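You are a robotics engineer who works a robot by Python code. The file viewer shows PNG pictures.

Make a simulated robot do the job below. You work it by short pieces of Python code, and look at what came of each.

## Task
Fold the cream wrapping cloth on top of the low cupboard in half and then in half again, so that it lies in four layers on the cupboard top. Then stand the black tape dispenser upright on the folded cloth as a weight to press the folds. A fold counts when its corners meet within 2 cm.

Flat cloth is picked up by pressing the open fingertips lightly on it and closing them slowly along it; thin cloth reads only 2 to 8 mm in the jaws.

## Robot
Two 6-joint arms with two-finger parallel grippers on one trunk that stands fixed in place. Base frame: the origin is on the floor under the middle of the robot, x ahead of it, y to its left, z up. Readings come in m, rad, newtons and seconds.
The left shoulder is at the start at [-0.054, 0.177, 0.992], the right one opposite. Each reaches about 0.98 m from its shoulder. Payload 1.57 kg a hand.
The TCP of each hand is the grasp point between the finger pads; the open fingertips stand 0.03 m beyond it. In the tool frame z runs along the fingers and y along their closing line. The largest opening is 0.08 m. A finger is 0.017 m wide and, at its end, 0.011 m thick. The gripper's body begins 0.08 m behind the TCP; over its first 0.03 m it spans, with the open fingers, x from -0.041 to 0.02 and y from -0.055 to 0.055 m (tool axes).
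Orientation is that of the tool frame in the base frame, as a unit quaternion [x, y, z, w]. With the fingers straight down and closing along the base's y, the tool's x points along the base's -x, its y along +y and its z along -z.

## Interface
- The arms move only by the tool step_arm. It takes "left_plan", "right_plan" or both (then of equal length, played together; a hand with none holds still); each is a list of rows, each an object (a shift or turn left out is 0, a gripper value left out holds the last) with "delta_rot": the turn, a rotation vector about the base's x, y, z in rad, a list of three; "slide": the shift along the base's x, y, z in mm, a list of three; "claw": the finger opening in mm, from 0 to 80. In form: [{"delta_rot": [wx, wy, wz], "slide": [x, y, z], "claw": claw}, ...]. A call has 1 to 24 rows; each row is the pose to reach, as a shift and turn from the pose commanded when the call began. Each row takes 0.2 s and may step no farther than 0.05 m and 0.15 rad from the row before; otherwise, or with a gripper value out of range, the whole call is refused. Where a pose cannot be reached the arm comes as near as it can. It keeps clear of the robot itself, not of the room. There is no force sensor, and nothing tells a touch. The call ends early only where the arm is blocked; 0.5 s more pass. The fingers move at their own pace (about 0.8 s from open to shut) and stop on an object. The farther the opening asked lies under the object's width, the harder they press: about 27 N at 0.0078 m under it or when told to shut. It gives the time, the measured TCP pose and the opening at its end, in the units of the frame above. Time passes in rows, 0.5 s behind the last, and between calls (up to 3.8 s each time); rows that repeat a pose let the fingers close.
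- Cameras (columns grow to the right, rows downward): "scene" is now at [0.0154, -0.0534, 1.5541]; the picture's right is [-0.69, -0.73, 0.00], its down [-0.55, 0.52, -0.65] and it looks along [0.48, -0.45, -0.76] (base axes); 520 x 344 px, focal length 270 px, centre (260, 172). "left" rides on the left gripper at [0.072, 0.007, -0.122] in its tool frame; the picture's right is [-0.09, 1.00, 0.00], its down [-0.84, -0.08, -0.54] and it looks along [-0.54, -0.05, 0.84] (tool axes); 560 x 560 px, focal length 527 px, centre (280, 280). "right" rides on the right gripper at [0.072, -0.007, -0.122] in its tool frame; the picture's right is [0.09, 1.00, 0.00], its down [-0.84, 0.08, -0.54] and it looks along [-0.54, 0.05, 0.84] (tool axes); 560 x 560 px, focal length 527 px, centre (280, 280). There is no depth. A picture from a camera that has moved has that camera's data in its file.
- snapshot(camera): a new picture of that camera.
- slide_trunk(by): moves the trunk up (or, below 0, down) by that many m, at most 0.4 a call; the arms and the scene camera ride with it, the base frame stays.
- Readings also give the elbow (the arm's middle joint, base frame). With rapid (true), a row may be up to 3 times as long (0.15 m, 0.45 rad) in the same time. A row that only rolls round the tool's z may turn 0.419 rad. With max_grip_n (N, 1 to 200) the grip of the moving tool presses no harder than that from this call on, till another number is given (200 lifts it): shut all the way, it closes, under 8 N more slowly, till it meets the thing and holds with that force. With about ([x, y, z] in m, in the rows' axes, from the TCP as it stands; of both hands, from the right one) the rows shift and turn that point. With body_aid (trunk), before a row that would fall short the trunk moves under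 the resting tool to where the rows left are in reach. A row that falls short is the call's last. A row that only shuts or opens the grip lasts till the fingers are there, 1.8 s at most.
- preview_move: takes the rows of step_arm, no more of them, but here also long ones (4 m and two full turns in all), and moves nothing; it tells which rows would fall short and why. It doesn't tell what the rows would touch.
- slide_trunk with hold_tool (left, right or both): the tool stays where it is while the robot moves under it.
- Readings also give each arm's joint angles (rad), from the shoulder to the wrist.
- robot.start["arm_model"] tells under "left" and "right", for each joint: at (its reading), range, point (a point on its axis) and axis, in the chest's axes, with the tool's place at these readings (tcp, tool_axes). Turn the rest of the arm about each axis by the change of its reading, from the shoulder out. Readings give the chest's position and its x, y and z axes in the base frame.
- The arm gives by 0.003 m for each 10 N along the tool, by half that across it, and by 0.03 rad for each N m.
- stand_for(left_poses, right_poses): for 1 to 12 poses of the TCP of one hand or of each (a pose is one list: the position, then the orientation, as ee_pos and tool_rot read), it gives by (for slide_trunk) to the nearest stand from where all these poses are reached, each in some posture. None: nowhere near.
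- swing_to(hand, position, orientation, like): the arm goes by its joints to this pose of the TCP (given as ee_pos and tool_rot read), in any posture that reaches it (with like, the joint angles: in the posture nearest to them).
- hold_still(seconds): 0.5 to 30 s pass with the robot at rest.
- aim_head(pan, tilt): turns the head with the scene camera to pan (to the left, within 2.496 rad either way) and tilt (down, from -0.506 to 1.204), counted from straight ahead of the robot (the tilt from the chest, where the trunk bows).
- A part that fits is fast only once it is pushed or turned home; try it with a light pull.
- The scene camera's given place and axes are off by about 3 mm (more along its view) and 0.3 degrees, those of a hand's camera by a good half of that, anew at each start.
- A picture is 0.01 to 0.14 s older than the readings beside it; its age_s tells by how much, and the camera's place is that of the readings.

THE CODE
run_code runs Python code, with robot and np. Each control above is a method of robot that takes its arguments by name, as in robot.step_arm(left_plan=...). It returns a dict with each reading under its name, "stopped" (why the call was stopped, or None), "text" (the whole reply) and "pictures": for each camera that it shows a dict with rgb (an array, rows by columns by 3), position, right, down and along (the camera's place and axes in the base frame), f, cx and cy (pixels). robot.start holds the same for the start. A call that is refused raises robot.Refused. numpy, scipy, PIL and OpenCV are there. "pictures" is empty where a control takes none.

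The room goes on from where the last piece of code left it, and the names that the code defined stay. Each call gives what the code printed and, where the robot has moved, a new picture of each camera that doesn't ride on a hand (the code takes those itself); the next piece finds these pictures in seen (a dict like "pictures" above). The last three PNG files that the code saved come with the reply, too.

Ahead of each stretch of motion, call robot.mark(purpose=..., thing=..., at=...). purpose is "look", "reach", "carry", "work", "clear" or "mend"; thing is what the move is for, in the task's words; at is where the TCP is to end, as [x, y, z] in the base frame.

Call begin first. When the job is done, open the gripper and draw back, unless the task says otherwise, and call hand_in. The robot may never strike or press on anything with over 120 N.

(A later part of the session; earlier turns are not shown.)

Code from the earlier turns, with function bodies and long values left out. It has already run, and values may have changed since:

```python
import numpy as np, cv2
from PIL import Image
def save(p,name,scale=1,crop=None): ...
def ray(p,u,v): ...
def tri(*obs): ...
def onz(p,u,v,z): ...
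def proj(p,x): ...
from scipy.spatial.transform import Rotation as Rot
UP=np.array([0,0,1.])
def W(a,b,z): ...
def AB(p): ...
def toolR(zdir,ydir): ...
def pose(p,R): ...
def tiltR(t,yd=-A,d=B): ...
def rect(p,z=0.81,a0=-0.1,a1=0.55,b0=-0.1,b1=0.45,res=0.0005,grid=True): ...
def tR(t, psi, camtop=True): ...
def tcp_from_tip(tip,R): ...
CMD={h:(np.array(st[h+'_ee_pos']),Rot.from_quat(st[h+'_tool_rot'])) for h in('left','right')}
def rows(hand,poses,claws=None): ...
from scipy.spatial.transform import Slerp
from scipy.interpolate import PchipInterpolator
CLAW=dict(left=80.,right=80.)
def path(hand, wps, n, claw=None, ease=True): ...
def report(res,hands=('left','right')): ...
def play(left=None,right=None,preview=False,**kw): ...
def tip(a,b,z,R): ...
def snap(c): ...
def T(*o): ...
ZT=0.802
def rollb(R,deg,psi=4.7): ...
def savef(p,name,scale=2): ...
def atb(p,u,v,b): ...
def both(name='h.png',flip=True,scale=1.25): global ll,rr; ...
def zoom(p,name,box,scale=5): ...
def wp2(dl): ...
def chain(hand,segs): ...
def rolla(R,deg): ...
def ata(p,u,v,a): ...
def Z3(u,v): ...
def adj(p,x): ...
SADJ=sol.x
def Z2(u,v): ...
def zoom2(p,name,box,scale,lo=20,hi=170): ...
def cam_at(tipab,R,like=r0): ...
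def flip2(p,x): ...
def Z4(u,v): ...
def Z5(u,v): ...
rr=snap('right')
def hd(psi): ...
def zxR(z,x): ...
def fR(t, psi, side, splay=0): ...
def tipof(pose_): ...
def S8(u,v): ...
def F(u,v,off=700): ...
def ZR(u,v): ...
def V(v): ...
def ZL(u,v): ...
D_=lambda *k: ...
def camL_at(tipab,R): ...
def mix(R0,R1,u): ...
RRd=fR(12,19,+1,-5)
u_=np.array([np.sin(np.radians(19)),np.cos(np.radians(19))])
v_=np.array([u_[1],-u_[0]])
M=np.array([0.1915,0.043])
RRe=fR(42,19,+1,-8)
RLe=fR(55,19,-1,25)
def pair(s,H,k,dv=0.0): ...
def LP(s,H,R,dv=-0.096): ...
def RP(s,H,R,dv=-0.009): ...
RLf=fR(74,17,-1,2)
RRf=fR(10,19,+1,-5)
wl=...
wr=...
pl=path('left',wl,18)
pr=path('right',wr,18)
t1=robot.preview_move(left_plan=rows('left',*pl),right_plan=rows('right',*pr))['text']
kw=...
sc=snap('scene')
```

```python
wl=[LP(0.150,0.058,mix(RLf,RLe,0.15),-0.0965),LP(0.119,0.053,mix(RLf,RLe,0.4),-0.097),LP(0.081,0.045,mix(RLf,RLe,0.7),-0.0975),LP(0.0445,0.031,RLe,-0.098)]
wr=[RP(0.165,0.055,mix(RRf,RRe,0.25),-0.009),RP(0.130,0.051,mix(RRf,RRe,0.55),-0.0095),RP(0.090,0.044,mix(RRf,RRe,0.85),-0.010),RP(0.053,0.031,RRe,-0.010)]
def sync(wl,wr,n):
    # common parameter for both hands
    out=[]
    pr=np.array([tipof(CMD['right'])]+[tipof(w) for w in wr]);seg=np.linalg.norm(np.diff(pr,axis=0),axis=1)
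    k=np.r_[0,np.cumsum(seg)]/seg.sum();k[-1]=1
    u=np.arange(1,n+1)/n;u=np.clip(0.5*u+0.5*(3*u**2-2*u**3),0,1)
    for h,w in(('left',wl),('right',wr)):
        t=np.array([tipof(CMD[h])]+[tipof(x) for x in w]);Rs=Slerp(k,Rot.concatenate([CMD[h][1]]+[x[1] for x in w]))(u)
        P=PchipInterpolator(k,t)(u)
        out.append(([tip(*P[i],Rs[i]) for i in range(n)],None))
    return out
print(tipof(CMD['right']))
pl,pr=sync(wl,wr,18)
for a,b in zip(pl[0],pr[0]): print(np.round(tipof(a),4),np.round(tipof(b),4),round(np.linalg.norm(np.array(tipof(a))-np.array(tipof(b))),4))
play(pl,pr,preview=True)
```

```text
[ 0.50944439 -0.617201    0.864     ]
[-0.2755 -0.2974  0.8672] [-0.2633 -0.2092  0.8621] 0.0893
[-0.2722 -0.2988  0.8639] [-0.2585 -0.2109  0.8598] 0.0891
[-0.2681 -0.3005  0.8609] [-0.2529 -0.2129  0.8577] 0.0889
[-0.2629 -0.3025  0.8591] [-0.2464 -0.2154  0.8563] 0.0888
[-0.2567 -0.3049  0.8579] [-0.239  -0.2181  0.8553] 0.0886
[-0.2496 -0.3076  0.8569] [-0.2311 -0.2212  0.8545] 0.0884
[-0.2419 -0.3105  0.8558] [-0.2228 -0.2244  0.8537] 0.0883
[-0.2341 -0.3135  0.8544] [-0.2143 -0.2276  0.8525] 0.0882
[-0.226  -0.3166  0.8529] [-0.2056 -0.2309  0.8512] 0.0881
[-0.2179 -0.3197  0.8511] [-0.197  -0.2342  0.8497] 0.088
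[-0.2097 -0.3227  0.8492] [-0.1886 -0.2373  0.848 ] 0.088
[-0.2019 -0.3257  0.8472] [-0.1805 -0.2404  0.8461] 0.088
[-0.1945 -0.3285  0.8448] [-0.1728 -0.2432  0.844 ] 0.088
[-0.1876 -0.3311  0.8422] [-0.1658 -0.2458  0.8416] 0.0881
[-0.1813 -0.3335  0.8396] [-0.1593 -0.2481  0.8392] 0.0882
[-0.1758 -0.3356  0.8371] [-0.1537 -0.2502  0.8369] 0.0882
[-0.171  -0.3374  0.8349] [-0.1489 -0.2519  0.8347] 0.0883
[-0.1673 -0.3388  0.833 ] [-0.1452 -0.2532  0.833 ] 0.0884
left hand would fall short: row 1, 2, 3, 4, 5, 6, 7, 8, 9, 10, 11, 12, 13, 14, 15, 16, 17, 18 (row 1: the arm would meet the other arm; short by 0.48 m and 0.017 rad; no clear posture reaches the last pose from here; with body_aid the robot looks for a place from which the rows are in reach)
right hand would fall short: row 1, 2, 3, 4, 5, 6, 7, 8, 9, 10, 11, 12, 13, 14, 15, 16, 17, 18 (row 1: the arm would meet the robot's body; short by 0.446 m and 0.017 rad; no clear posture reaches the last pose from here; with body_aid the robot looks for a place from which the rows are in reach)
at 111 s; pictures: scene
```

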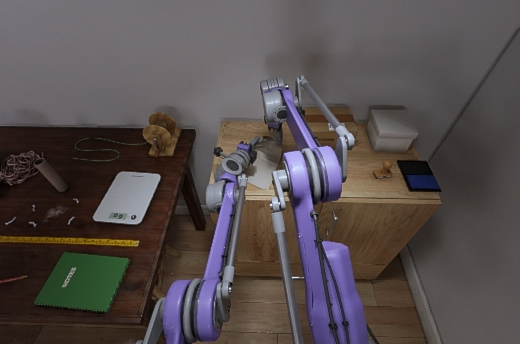

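```python
def tab(p): return np.array(AB(tipof(p)))
def sync(wl,wr,n):
    out=[]
    pr=np.array([tab(CMD['right'])]+[tab(w) for w in wr]);seg=np.linalg.norm(np.diff(pr,axis=0),axis=1)
    k=np.r_[0,np.cumsum(seg)]/seg.sum();k[-1]=1
    u=np.arange(1,n+1)/n;u=np.clip(0.5*u+0.5*(3*u**2-2*u**3),0,1)
    for h,w in(('left',wl),('right',wr)):
        t=np.array([tab(CMD[h])]+[tab(x) for x in w]);Rs=Slerp(k,Rot.concatenate([CMD[h][1]]+[x[1] for x in w]))(u)
        P=PchipInterpolator(k,t)(u)
        out.append(([tip(*P[i],Rs[i]) for i in range(n)],None))
    return out
print(tab(CMD['right']),tab(CMD['left']))
pl,pr=sync(wl,wr,18)
def bodylow(pose):
    p,R=pose;c=[R.apply([x,y,z])+p for x in(-0.041,0.02) for y in(-0.055,0.055) for z in(-0.08,-0.11)]
    return min(q[2] for q in c)-ZT
for a,b in zip(pl[0],pr[0]): print(np.round(tab(a),4),np.round(tab(b),4),round(np.linalg.norm(tab(a)-tab(b)),4),round(bodylow(a),3),round(bodylow(b),3))
play(pl,pr,preview=True)
```

```text
[0.2425833  0.21897265 0.864     ] [0.1538067  0.22838725 0.87      ]
[0.1528 0.2259 0.8672] [0.2413 0.2152 0.8621] 0.0893 0.044 0.152
[0.1515 0.2226 0.8639] [0.2397 0.2105 0.8598] 0.0891 0.042 0.147
[0.1499 0.2184 0.8609] [0.2377 0.2048 0.8577] 0.0889 0.041 0.141
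[0.148  0.2133 0.8591] [0.2354 0.1982 0.8563] 0.0888 0.041 0.136
[0.1457 0.207  0.8579] [0.2328 0.1909 0.8553] 0.0886 0.041 0.131
[0.1431 0.1999 0.8569] [0.2299 0.1829 0.8545] 0.0884 0.042 0.127
[0.1404 0.1921 0.8558] [0.2268 0.1745 0.8537] 0.0883 0.043 0.122
[0.1375 0.1843 0.8544] [0.2237 0.1659 0.8525] 0.0882 0.044 0.116
[0.1346 0.1761 0.8529] [0.2206 0.1572 0.8512] 0.0881 0.045 0.111
[0.1316 0.1679 0.8511] [0.2175 0.1486 0.8497] 0.088 0.045 0.105
[0.1287 0.1597 0.8492] [0.2144 0.1401 0.848 ] 0.088 0.045 0.1
[0.1259 0.1519 0.8472] [0.2116 0.1319 0.8461] 0.088 0.045 0.094
[0.1232 0.1444 0.8448] [0.2089 0.1242 0.844 ] 0.088 0.044 0.09
[0.1207 0.1375 0.8422] [0.2064 0.1171 0.8416] 0.0881 0.043 0.085
[0.1184 0.1311 0.8396] [0.2042 0.1106 0.8392] 0.0882 0.042 0.081
[0.1164 0.1255 0.8371] [0.2022 0.105  0.8369] 0.0883 0.041 0.077
[0.1147 0.1208 0.8349] [0.2006 0.1002 0.8347] 0.0883 0.039 0.074
[0.1133 0.117  0.833 ] [0.1993 0.0964 0.833 ] 0.0884 0.038 0.071
every row is in reach
at 111 s; pictures: scene
```

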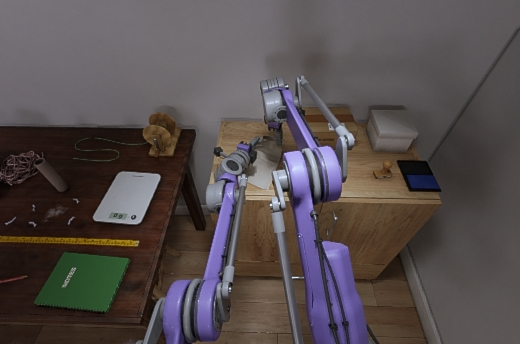

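```python
robot.mark(purpose='work',thing='cream wrapping cloth',at=[float(v) for v in pr[0][-1][0]])
play(pl,pr)
both()
sc=snap('scene'); save(sc,'s.png',6,(200,120,320,210))
```

```text
stopped None t 115.1 chest [-0.0843, -0.0005, 0.9966]
left tip ab [0.1145 0.1179 0.8337] err mm [1.2 0.9 0.6] rot err 0.006 grip 0.0021 q [-0.611, 1.204, 0.0, 1.785, 0.927, 1.049, -2.656]
right tip ab [0.199  0.0961 0.8312] err mm [-0.4 -0.2 -1.8] rot err 0.006 grip 0.002 q [0.33, 0.469, 0.0, 2.32, -0.649, 1.093, -0.508]
at 115 s; pictures: scene, h.png, s.png
```

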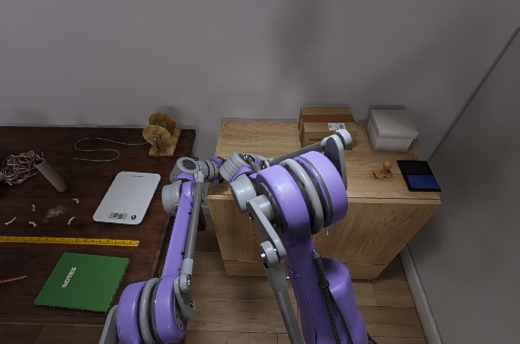

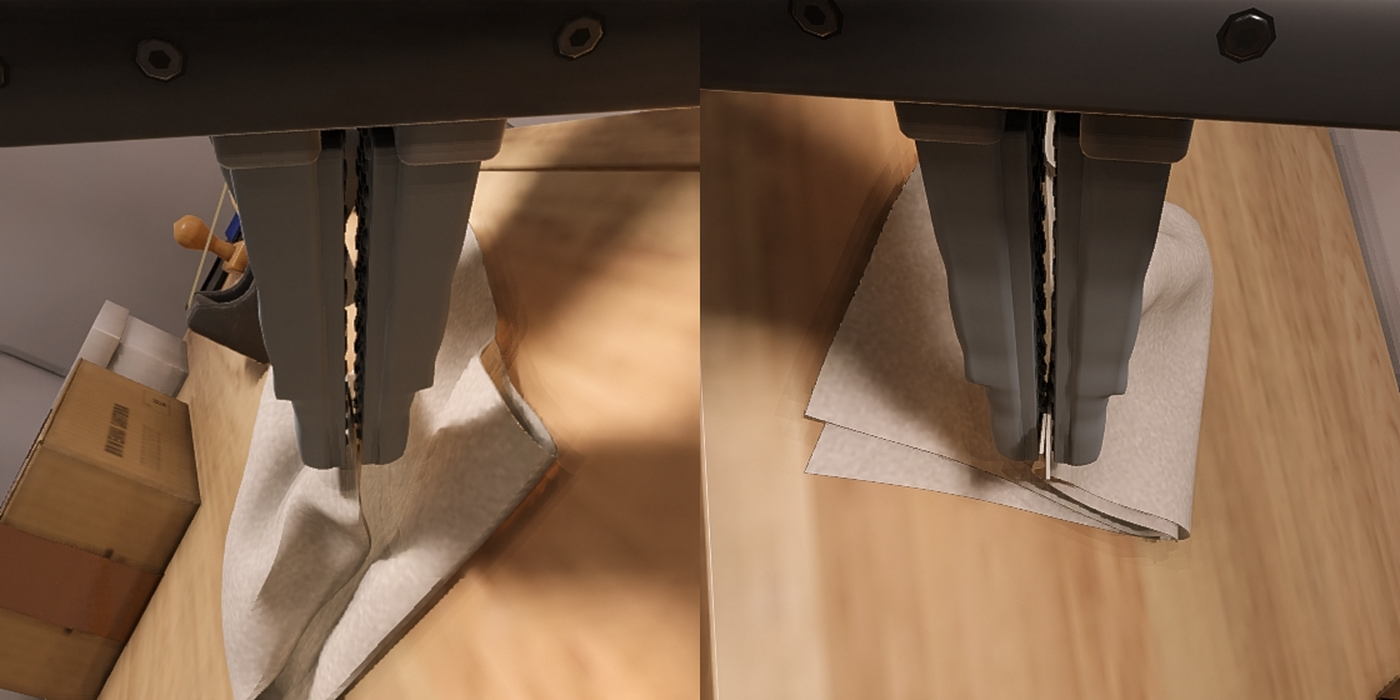

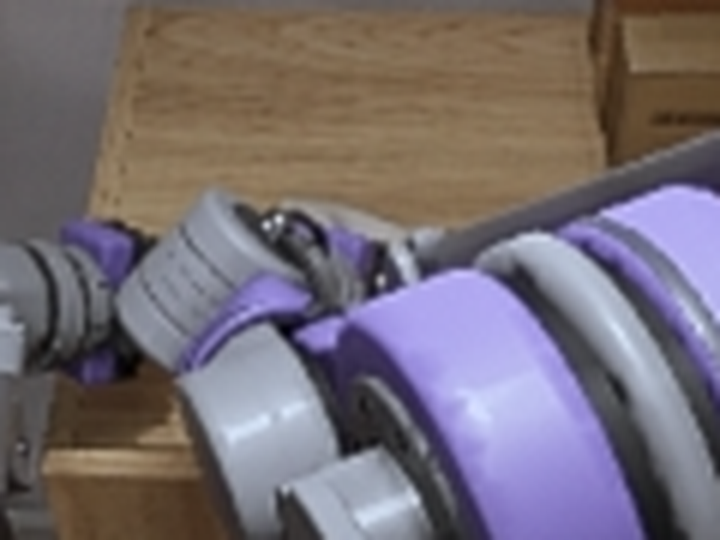

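```python
im=np.hstack([rect(p,**kw) for p in(ll,rr)]);Image.fromarray(im).resize((int(im.shape[1]*1.4),int(im.shape[0]*1.4)),Image.LANCZOS).save('r.png')
def fl(x,y,off=0): return (560-(x-off)/1.25,560-y/1.25)
for n,(x,y) in dict(c1=(805,415),c2=(805,472),fold=(1178,540)).items(): print(n,np.round(AB(onz(rr,*fl(x,y,700),ZT+0.001)),4))
for n,(x,y) in dict(nm=(557,455),k=(495,340),e=(330,698)).items(): print(n,np.round(AB(onz(ll,*fl(x,y),ZT+0.002)),4))
save(ll,'l.png',2);save(rr,'rr.png',2)
```

```text
c1 [0.1838 0.046  0.803 ]
c2 [0.1972 0.045  0.803 ]
fold [0.2335 0.1752 0.803 ]
nm [0.0808 0.0952 0.804 ]
k [0.1275 0.0799 0.804 ]
e [0.1074 0.1853 0.804 ]
at 115 s; pictures: r.png, l.png, rr.png
```

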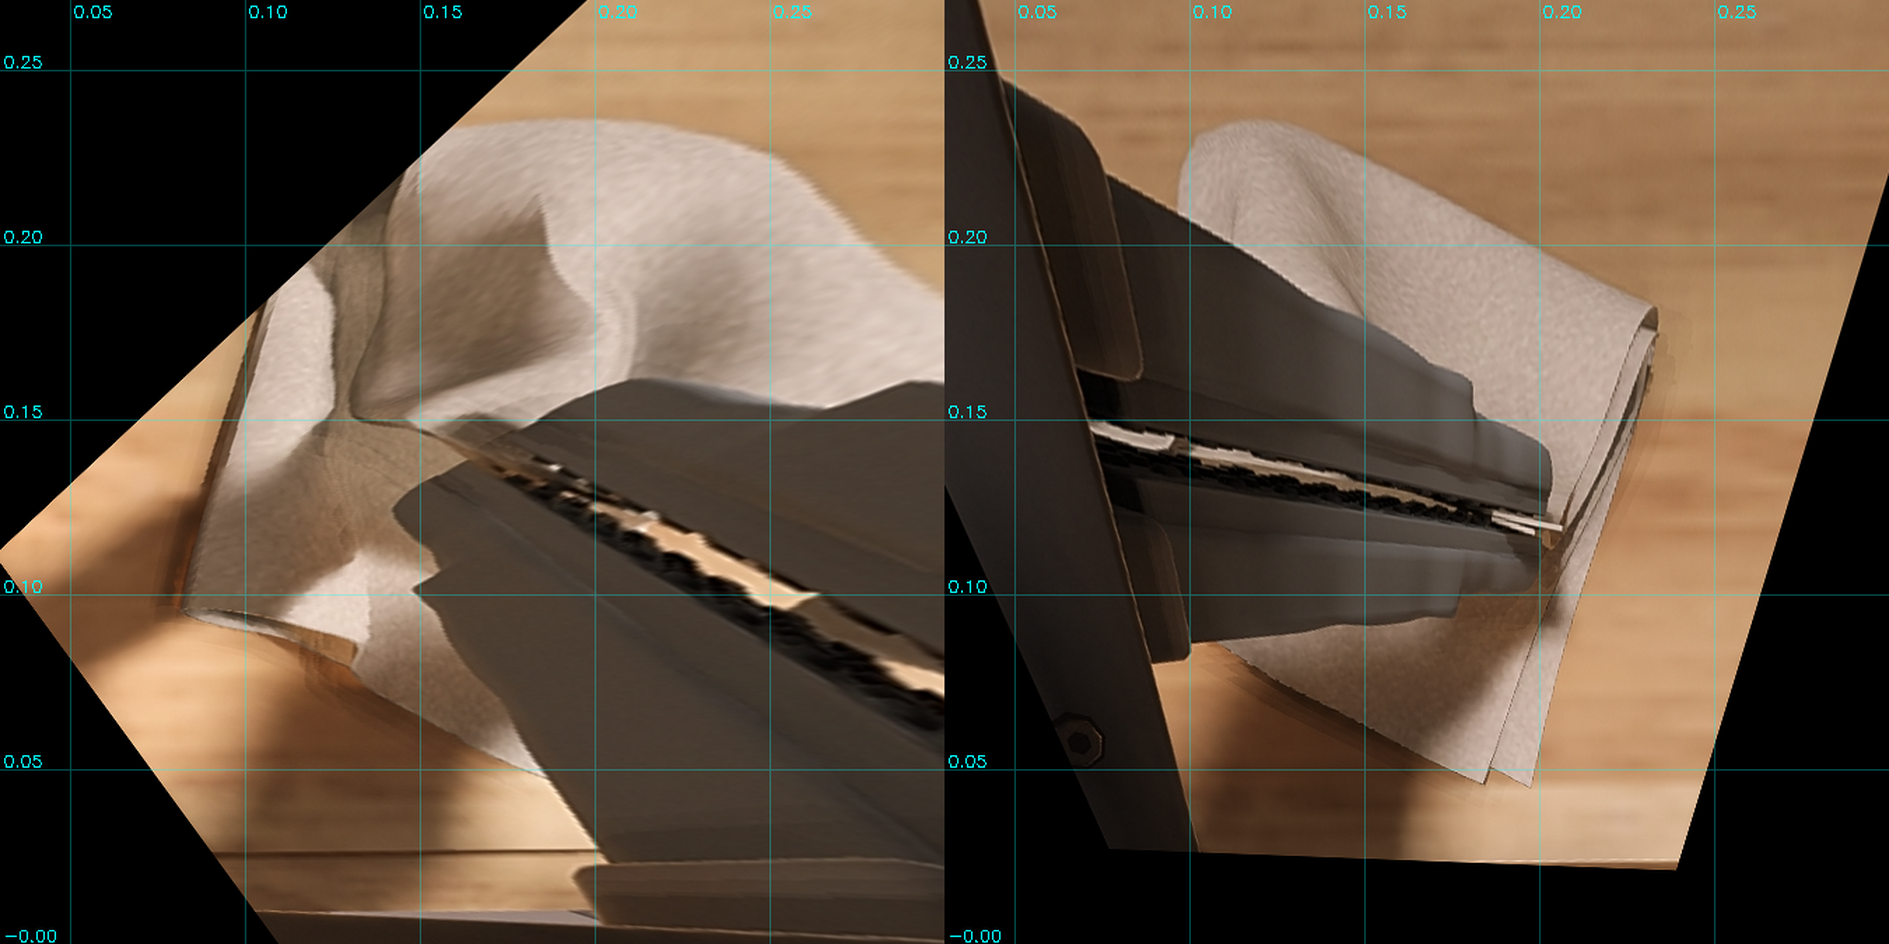

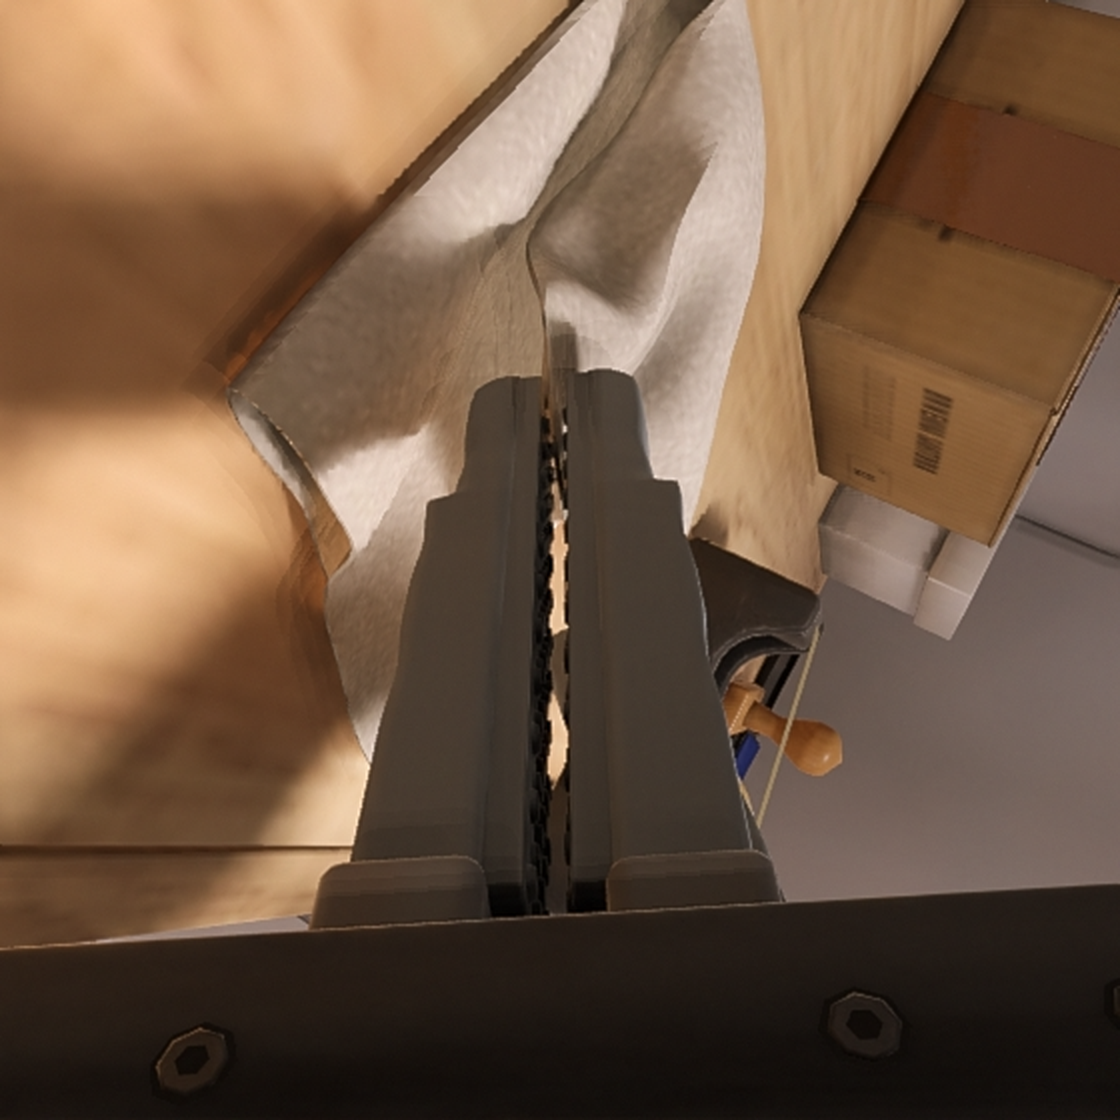

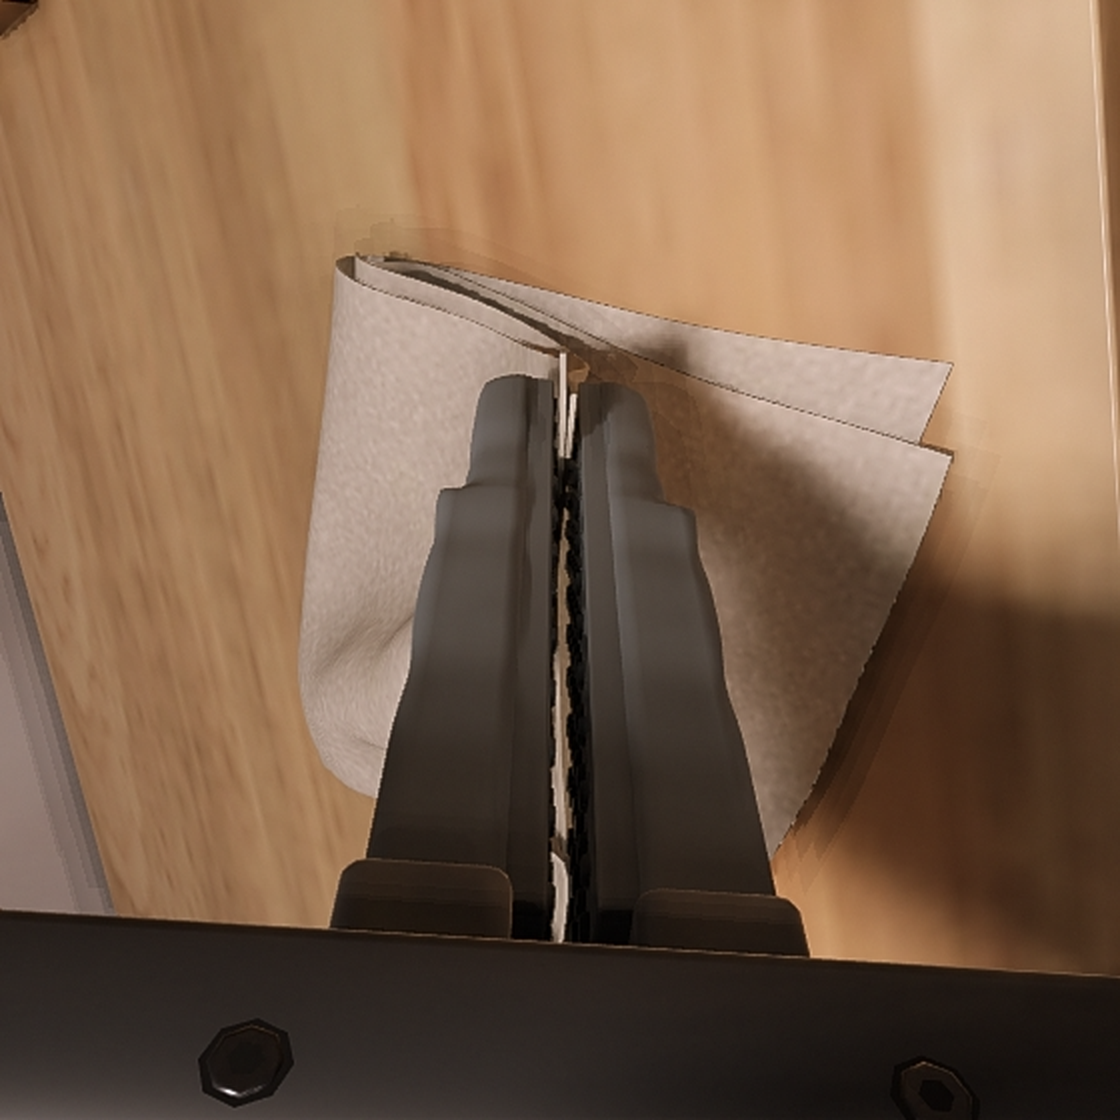

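```python
wl=[LP(0.0275,0.020,RLe,-0.101)];wr=[RP(0.030,0.018,RRe,-0.012)]
pl,pr=sync(wl,wr,6)
print(tab(wl[0]),tab(wr[0]),np.linalg.norm(tab(wl[0])-tab(wr[0])))
play(pl,pr,preview=True)
robot.mark(purpose='work',thing='cream wrapping cloth',at=[float(v) for v in pr[0][-1][0]])
play(pl,pr)
both()
im=np.hstack([rect(p,**kw) for p in(ll,rr)]);Image.fromarray(im).resize((int(im.shape[1]*1.4),int(im.shape[0]*1.4)),Image.LANCZOS).save('r.png')
```

```text
[0.1049618  0.10189002 0.822     ] [0.18993178 0.07527672 0.82      ] 0.08906270168281508
every row is in reach
stopped None t 116.6 chest [-0.0842, -0.0004, 0.9966]
left tip ab [0.1064 0.1031 0.821 ] err mm [ 1.3  1.2 -1.1] rot err 0.005 grip 0.0021 q [-0.593, 1.166, 0.0, 1.866, 0.934, 1.065, -2.669]
right tip ab [0.1883 0.0745 0.8199] err mm [-1.6 -0.8 -0.1] rot err 0.004 grip 0.002 q [0.29, 0.473, 0.0, 2.379, -0.665, 1.117, -0.471]
at 117 s; pictures: scene, h.png, r.png
```

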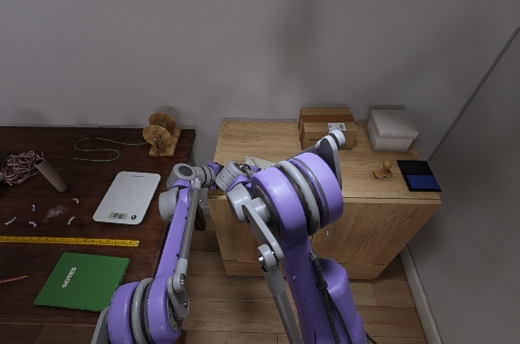

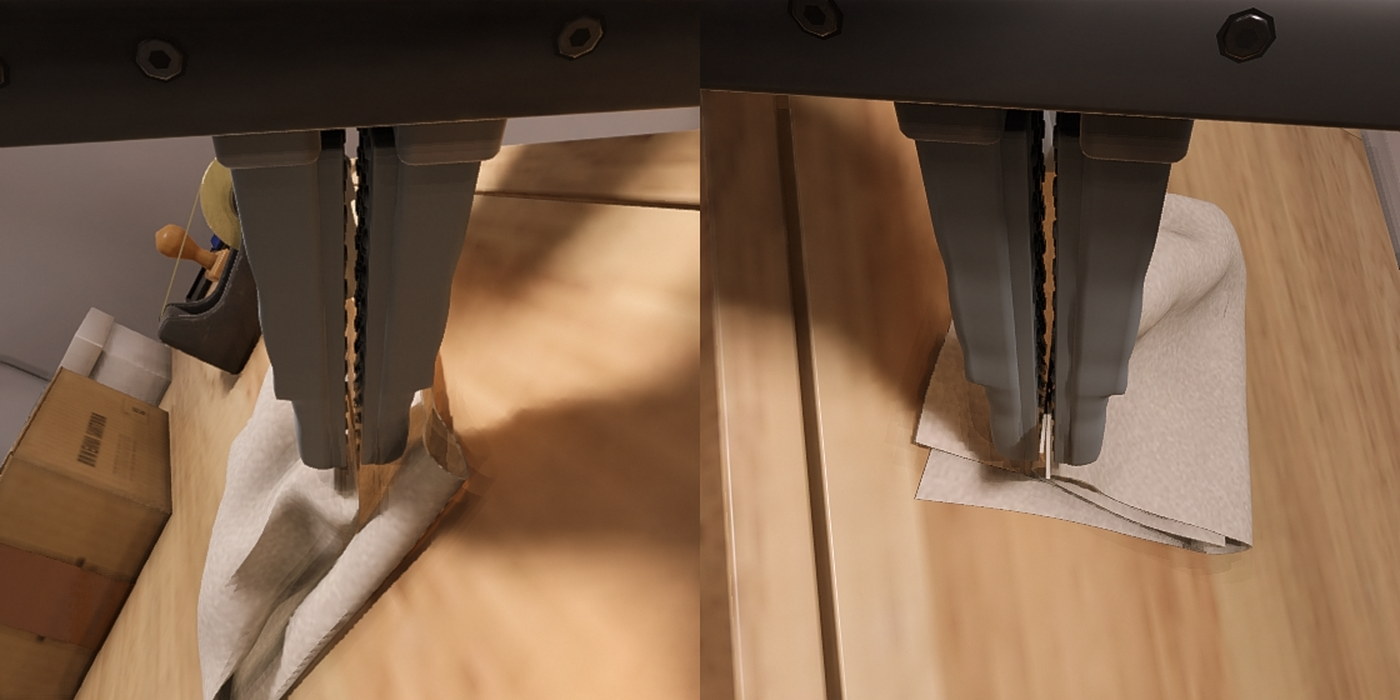

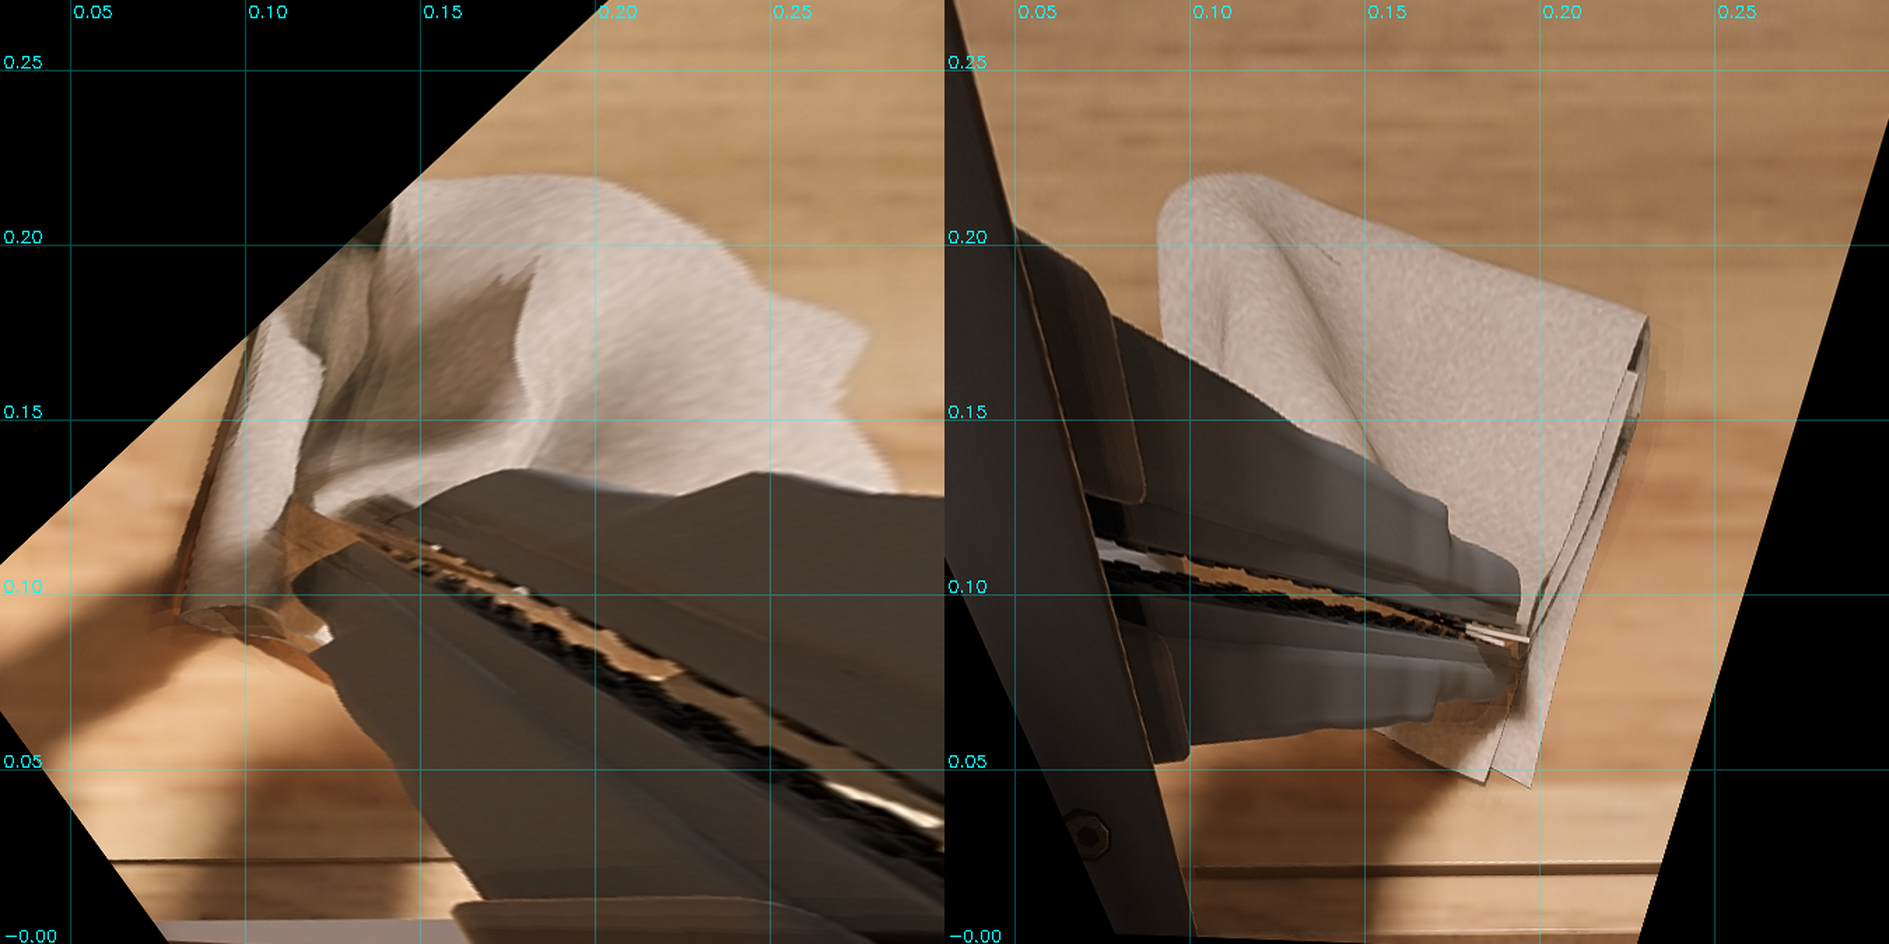

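```python
zl=RLe.apply([0,0,1]);p0=CMD['left'][0]
P,C=chain('left',[([(p0+0.004*UP-0.002*zl,RLe)],3,14),([(p0+0.004*UP-0.055*zl,RLe)],7,20)])
play(left=(P,C),preview=True)
robot.mark(purpose='clear',thing='cream wrapping cloth',at=[float(v) for v in P[-1][0]])
play(left=(P,C))
both()
im=np.hstack([rect(p,**kw) for p in(ll,rr)]);Image.fromarray(im).resize((int(im.shape[1]*1.4),int(im.shape[0]*1.4)),Image.LANCZOS).save('r.png')
```

```text
every row is in reach
stopped None t 119.2 chest [-0.0842, -0.0004, 0.9966]
left tip ab [0.0695 0.0722 0.8545] err mm [-0.1  1.3  0. ] rot err 0.003 grip 0.0204 q [-0.539, 1.019, 0.0, 1.902, 0.944, 1.105, -2.709]
right tip ab [0.1895 0.0739 0.8202] err mm [-0.5 -1.3  0.2] rot err 0.006 grip 0.002 q [0.291, 0.471, 0.0, 2.379, -0.665, 1.119, -0.473]
at 119 s; pictures: scene, h.png, r.png
```

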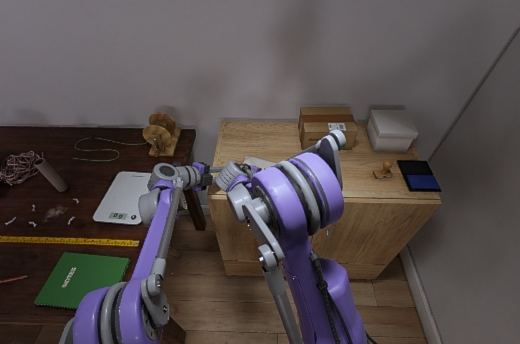

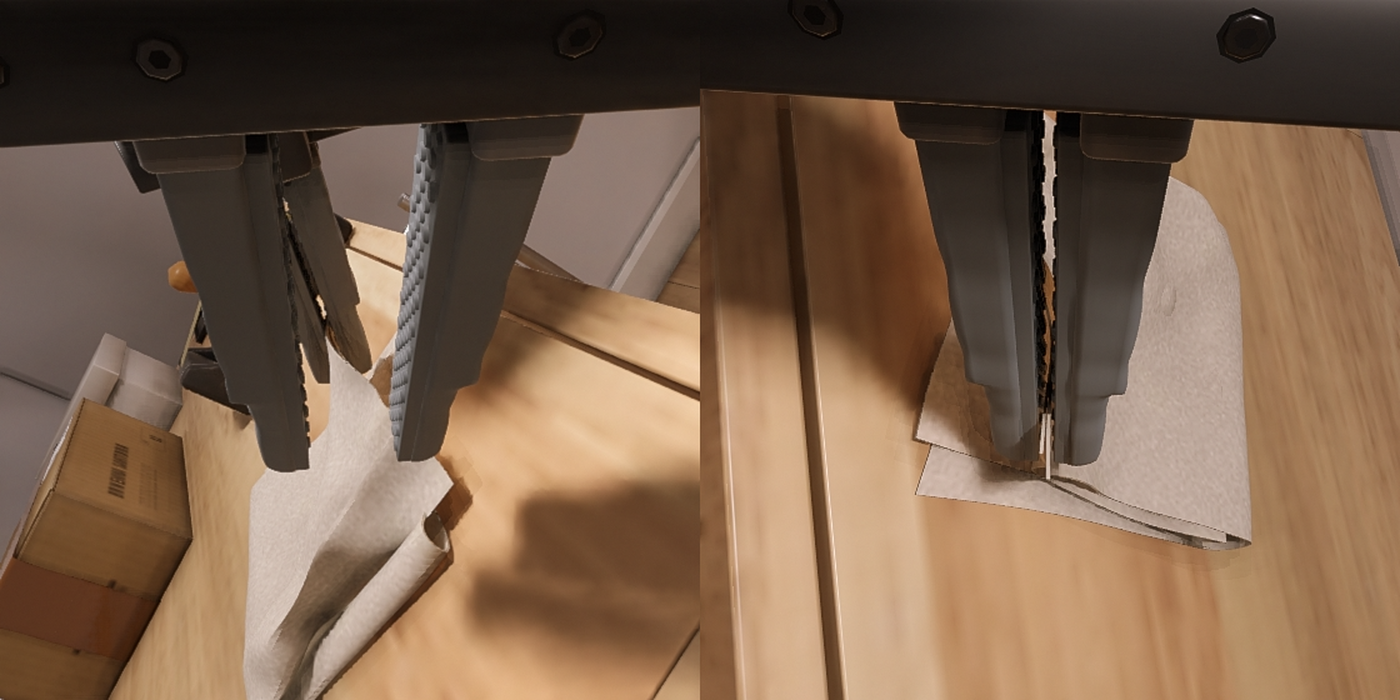

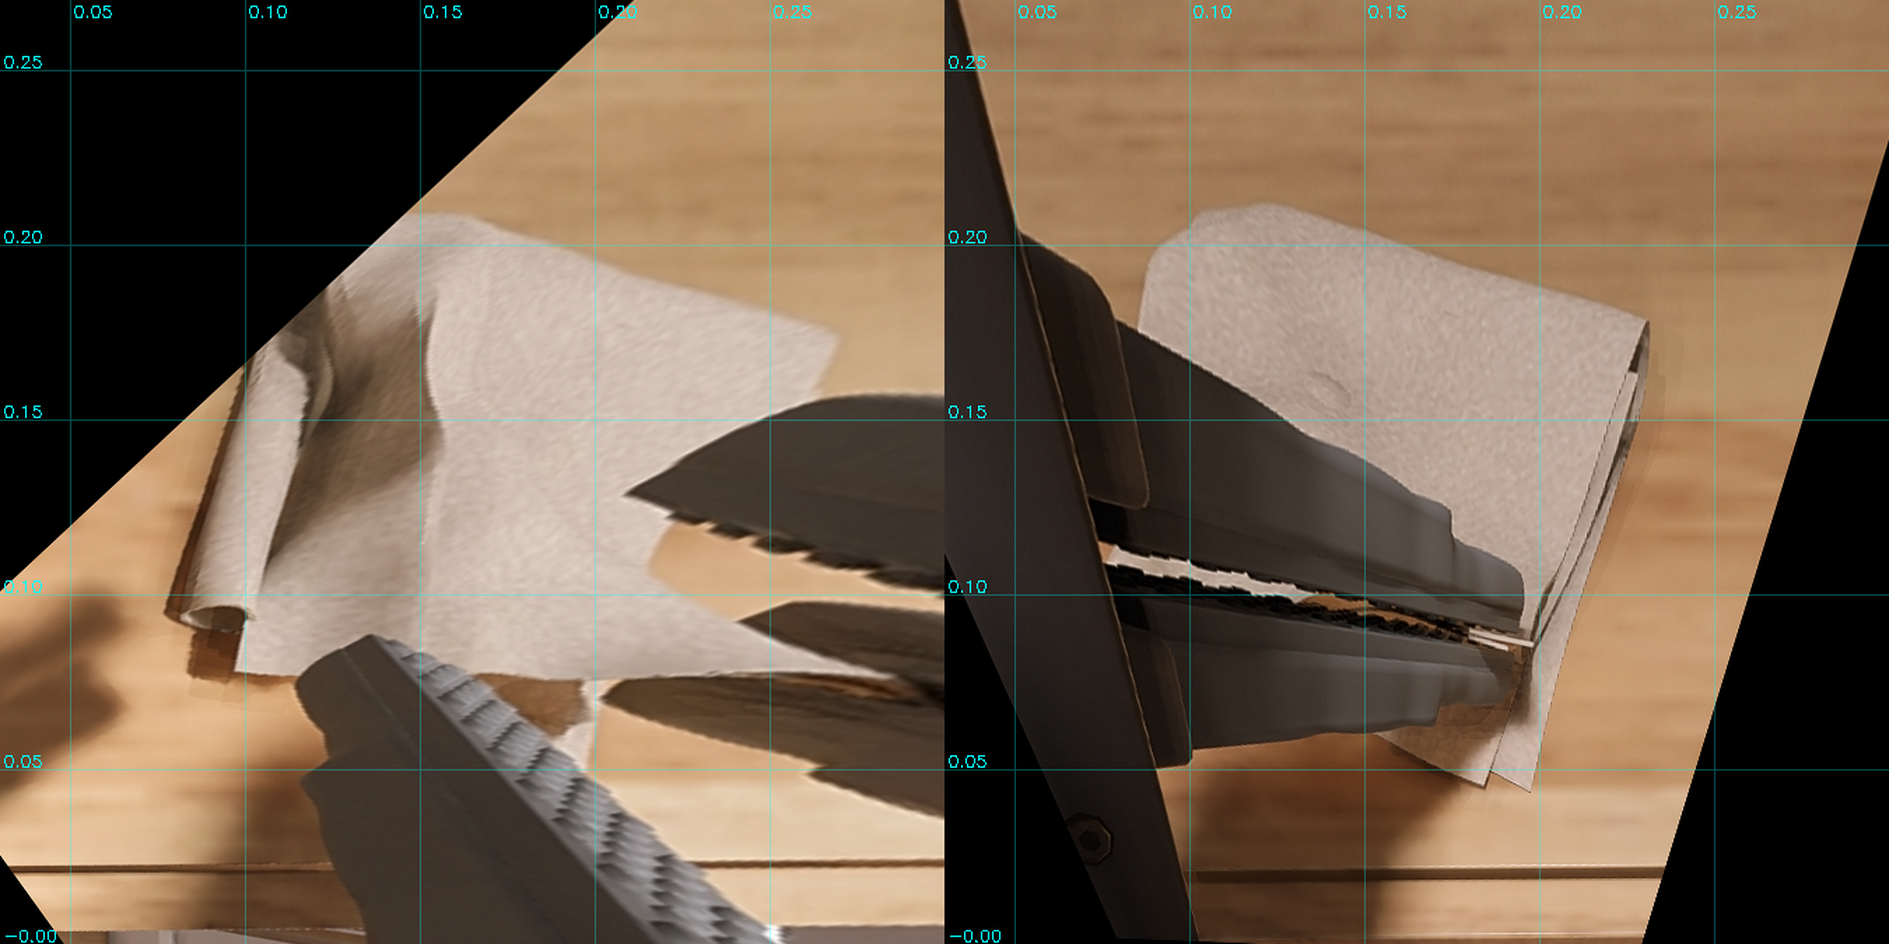

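```python
zoom2('left','z1.png',(180,330,420,560),5,20,230)
zoom2('right','z2.png',(150,120,470,460),3,20,230)
sc=snap('scene'); save(sc,'s.png',10,(215,140,295,200))
print(AB(ll['position']),AB(rr['position']))
```

```text
[-0.07942395  0.03345915  0.9224    ] [ 0.20159158 -0.03825734  0.9435    ]
at 119 s; pictures: z1.png, z2.png, s.png
```

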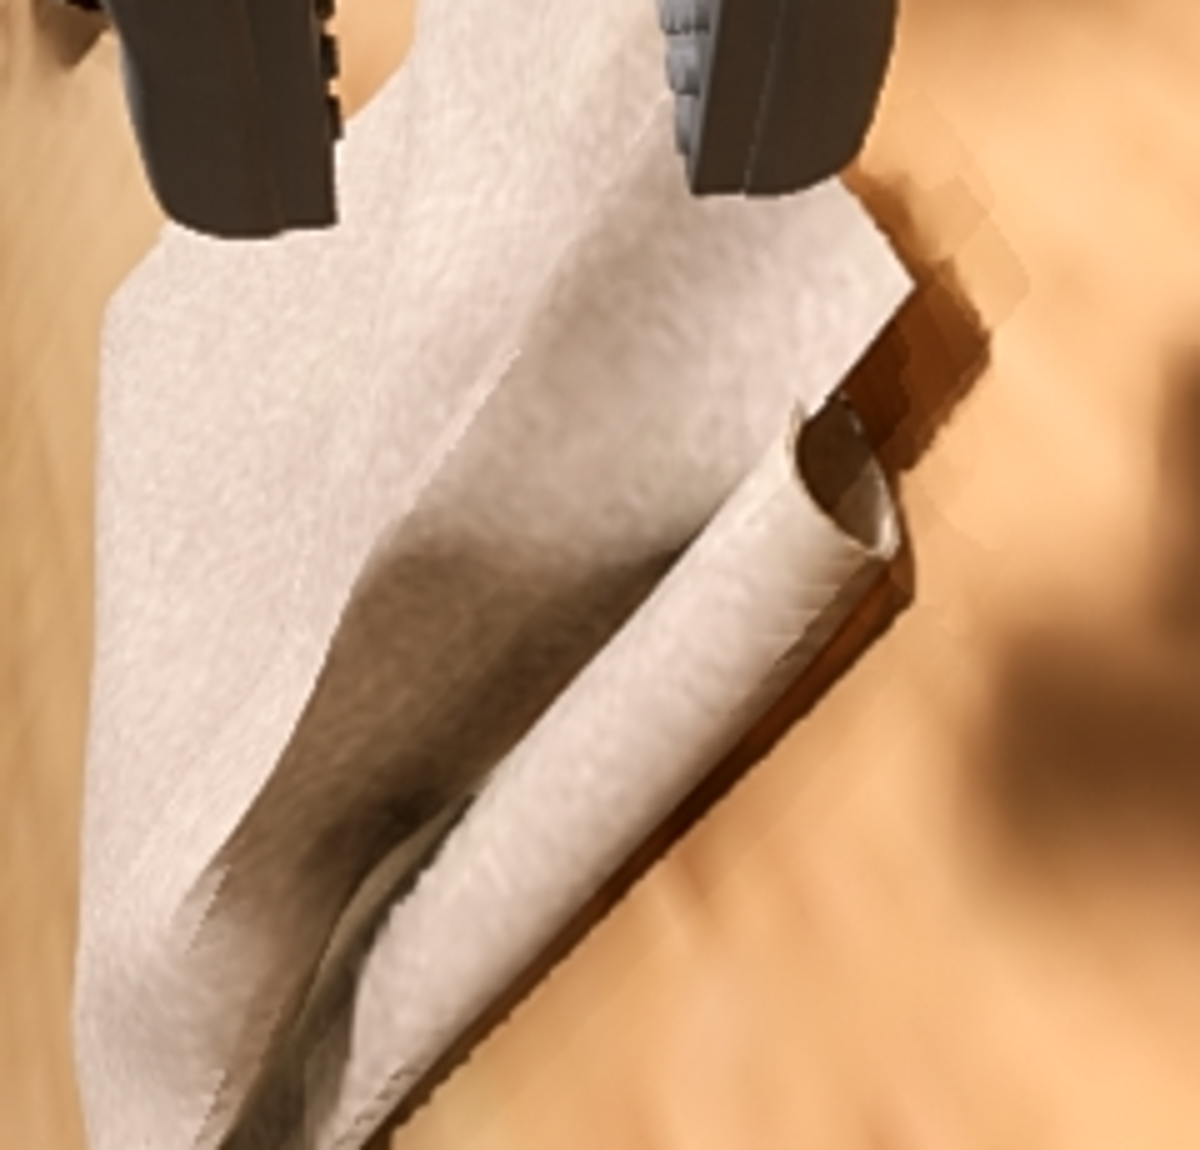

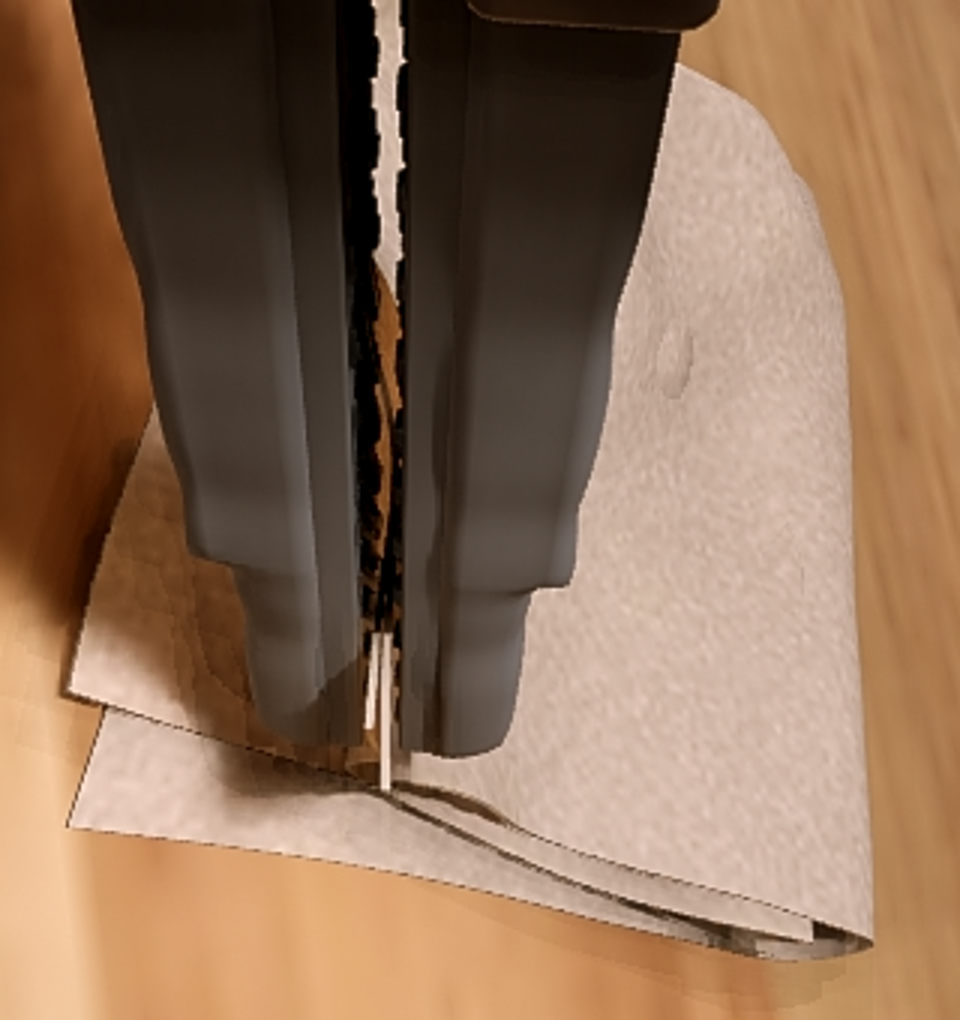

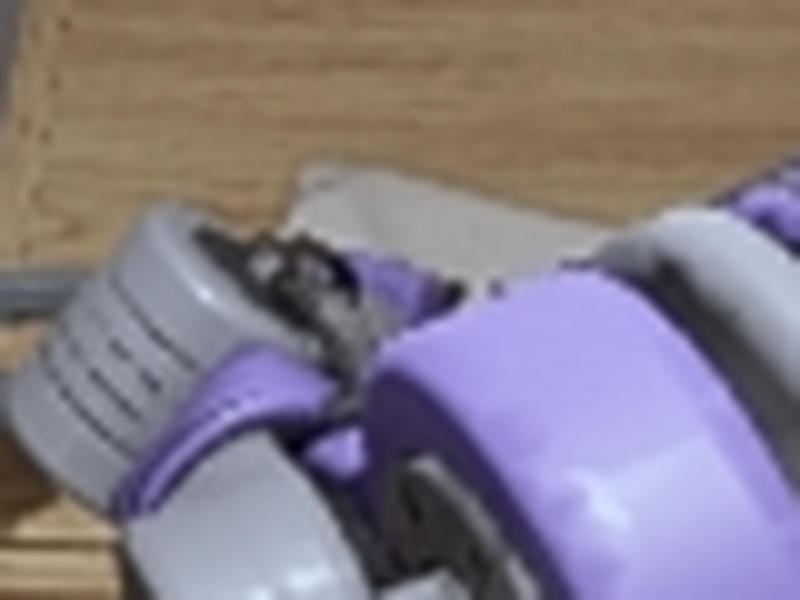

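```python
def SV(p):
    q=np.array(p)[:2]-M;return np.round([q@u_,q@v_,p[2]-ZT],4)
for z in (0.003,0.006,0.01): print(z,SV(AB(onz(ll,560-362.4,560-387,ZT+z))),SV(AB(onz(ll,560-358.6,560-441,ZT+z))))
llA=ll;rrA=rr
RH=fR(72,19,-1,17)
pose=LP(-0.032,0.040,RH,-0.097)
print(tab(pose),bodylow(pose))
P,C=path('left',[pose],7,claw=34)
play(left=(P,C),preview=True)
for s,dv in((0.02,-0.08),(0.025,-0.11)):
    q=LP(s,0.03,RH,dv);print(tab(q),bodylow(q));play(left=path('left',[pose,q],12),preview=True)
```

```text
0.003 [ 0.0011 -0.1032  0.003 ] [ 0.0105 -0.1229  0.003 ]
0.006 [-0.0014 -0.107   0.006 ] [ 0.0078 -0.1262  0.006 ]
0.01 [-0.0048 -0.1121  0.01  ] [ 0.0041 -0.1306  0.01  ]
[0.08937167 0.04432607 0.842     ] 0.018390564066688264
every row is in reach
[0.12237694 0.0879609  0.832     ] 0.008390564066688255
every row is in reach
[0.09563768 0.10245637 0.832     ] 0.008390564066688255
every row is in reach
at 119 s; pictures: scene
```

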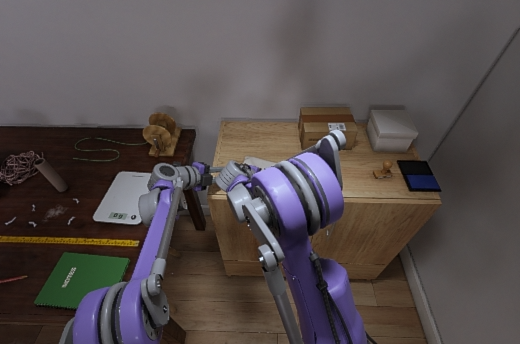

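```python
robot.mark(purpose='reach',thing='cream wrapping cloth',at=[float(v) for v in P[-1][0]])
play(left=(P,C))
both()
im=Image.fromarray(np.mean([snap('left')['rgb'] for _ in range(5)],0).astype(np.uint8)).rotate(90).resize((1400,1400),Image.LANCZOS);im.save('l.png')
```

```text
stopped None t 121.0 chest [-0.0844, -0.0003, 0.9965]
left tip ab [0.0886 0.0458 0.8413] err mm [-0.7  1.4 -0.7] rot err 0.005 grip 0.0342 q [-0.557, 0.935, 0.0, 2.278, 1.201, 0.869, -2.948]
right tip ab [0.1895 0.0738 0.8203] err mm [-0.5 -1.5  0.3] rot err 0.006 grip 0.002 q [0.291, 0.471, 0.0, 2.379, -0.665, 1.119, -0.473]
at 121 s; pictures: scene, h.png, l.png
```

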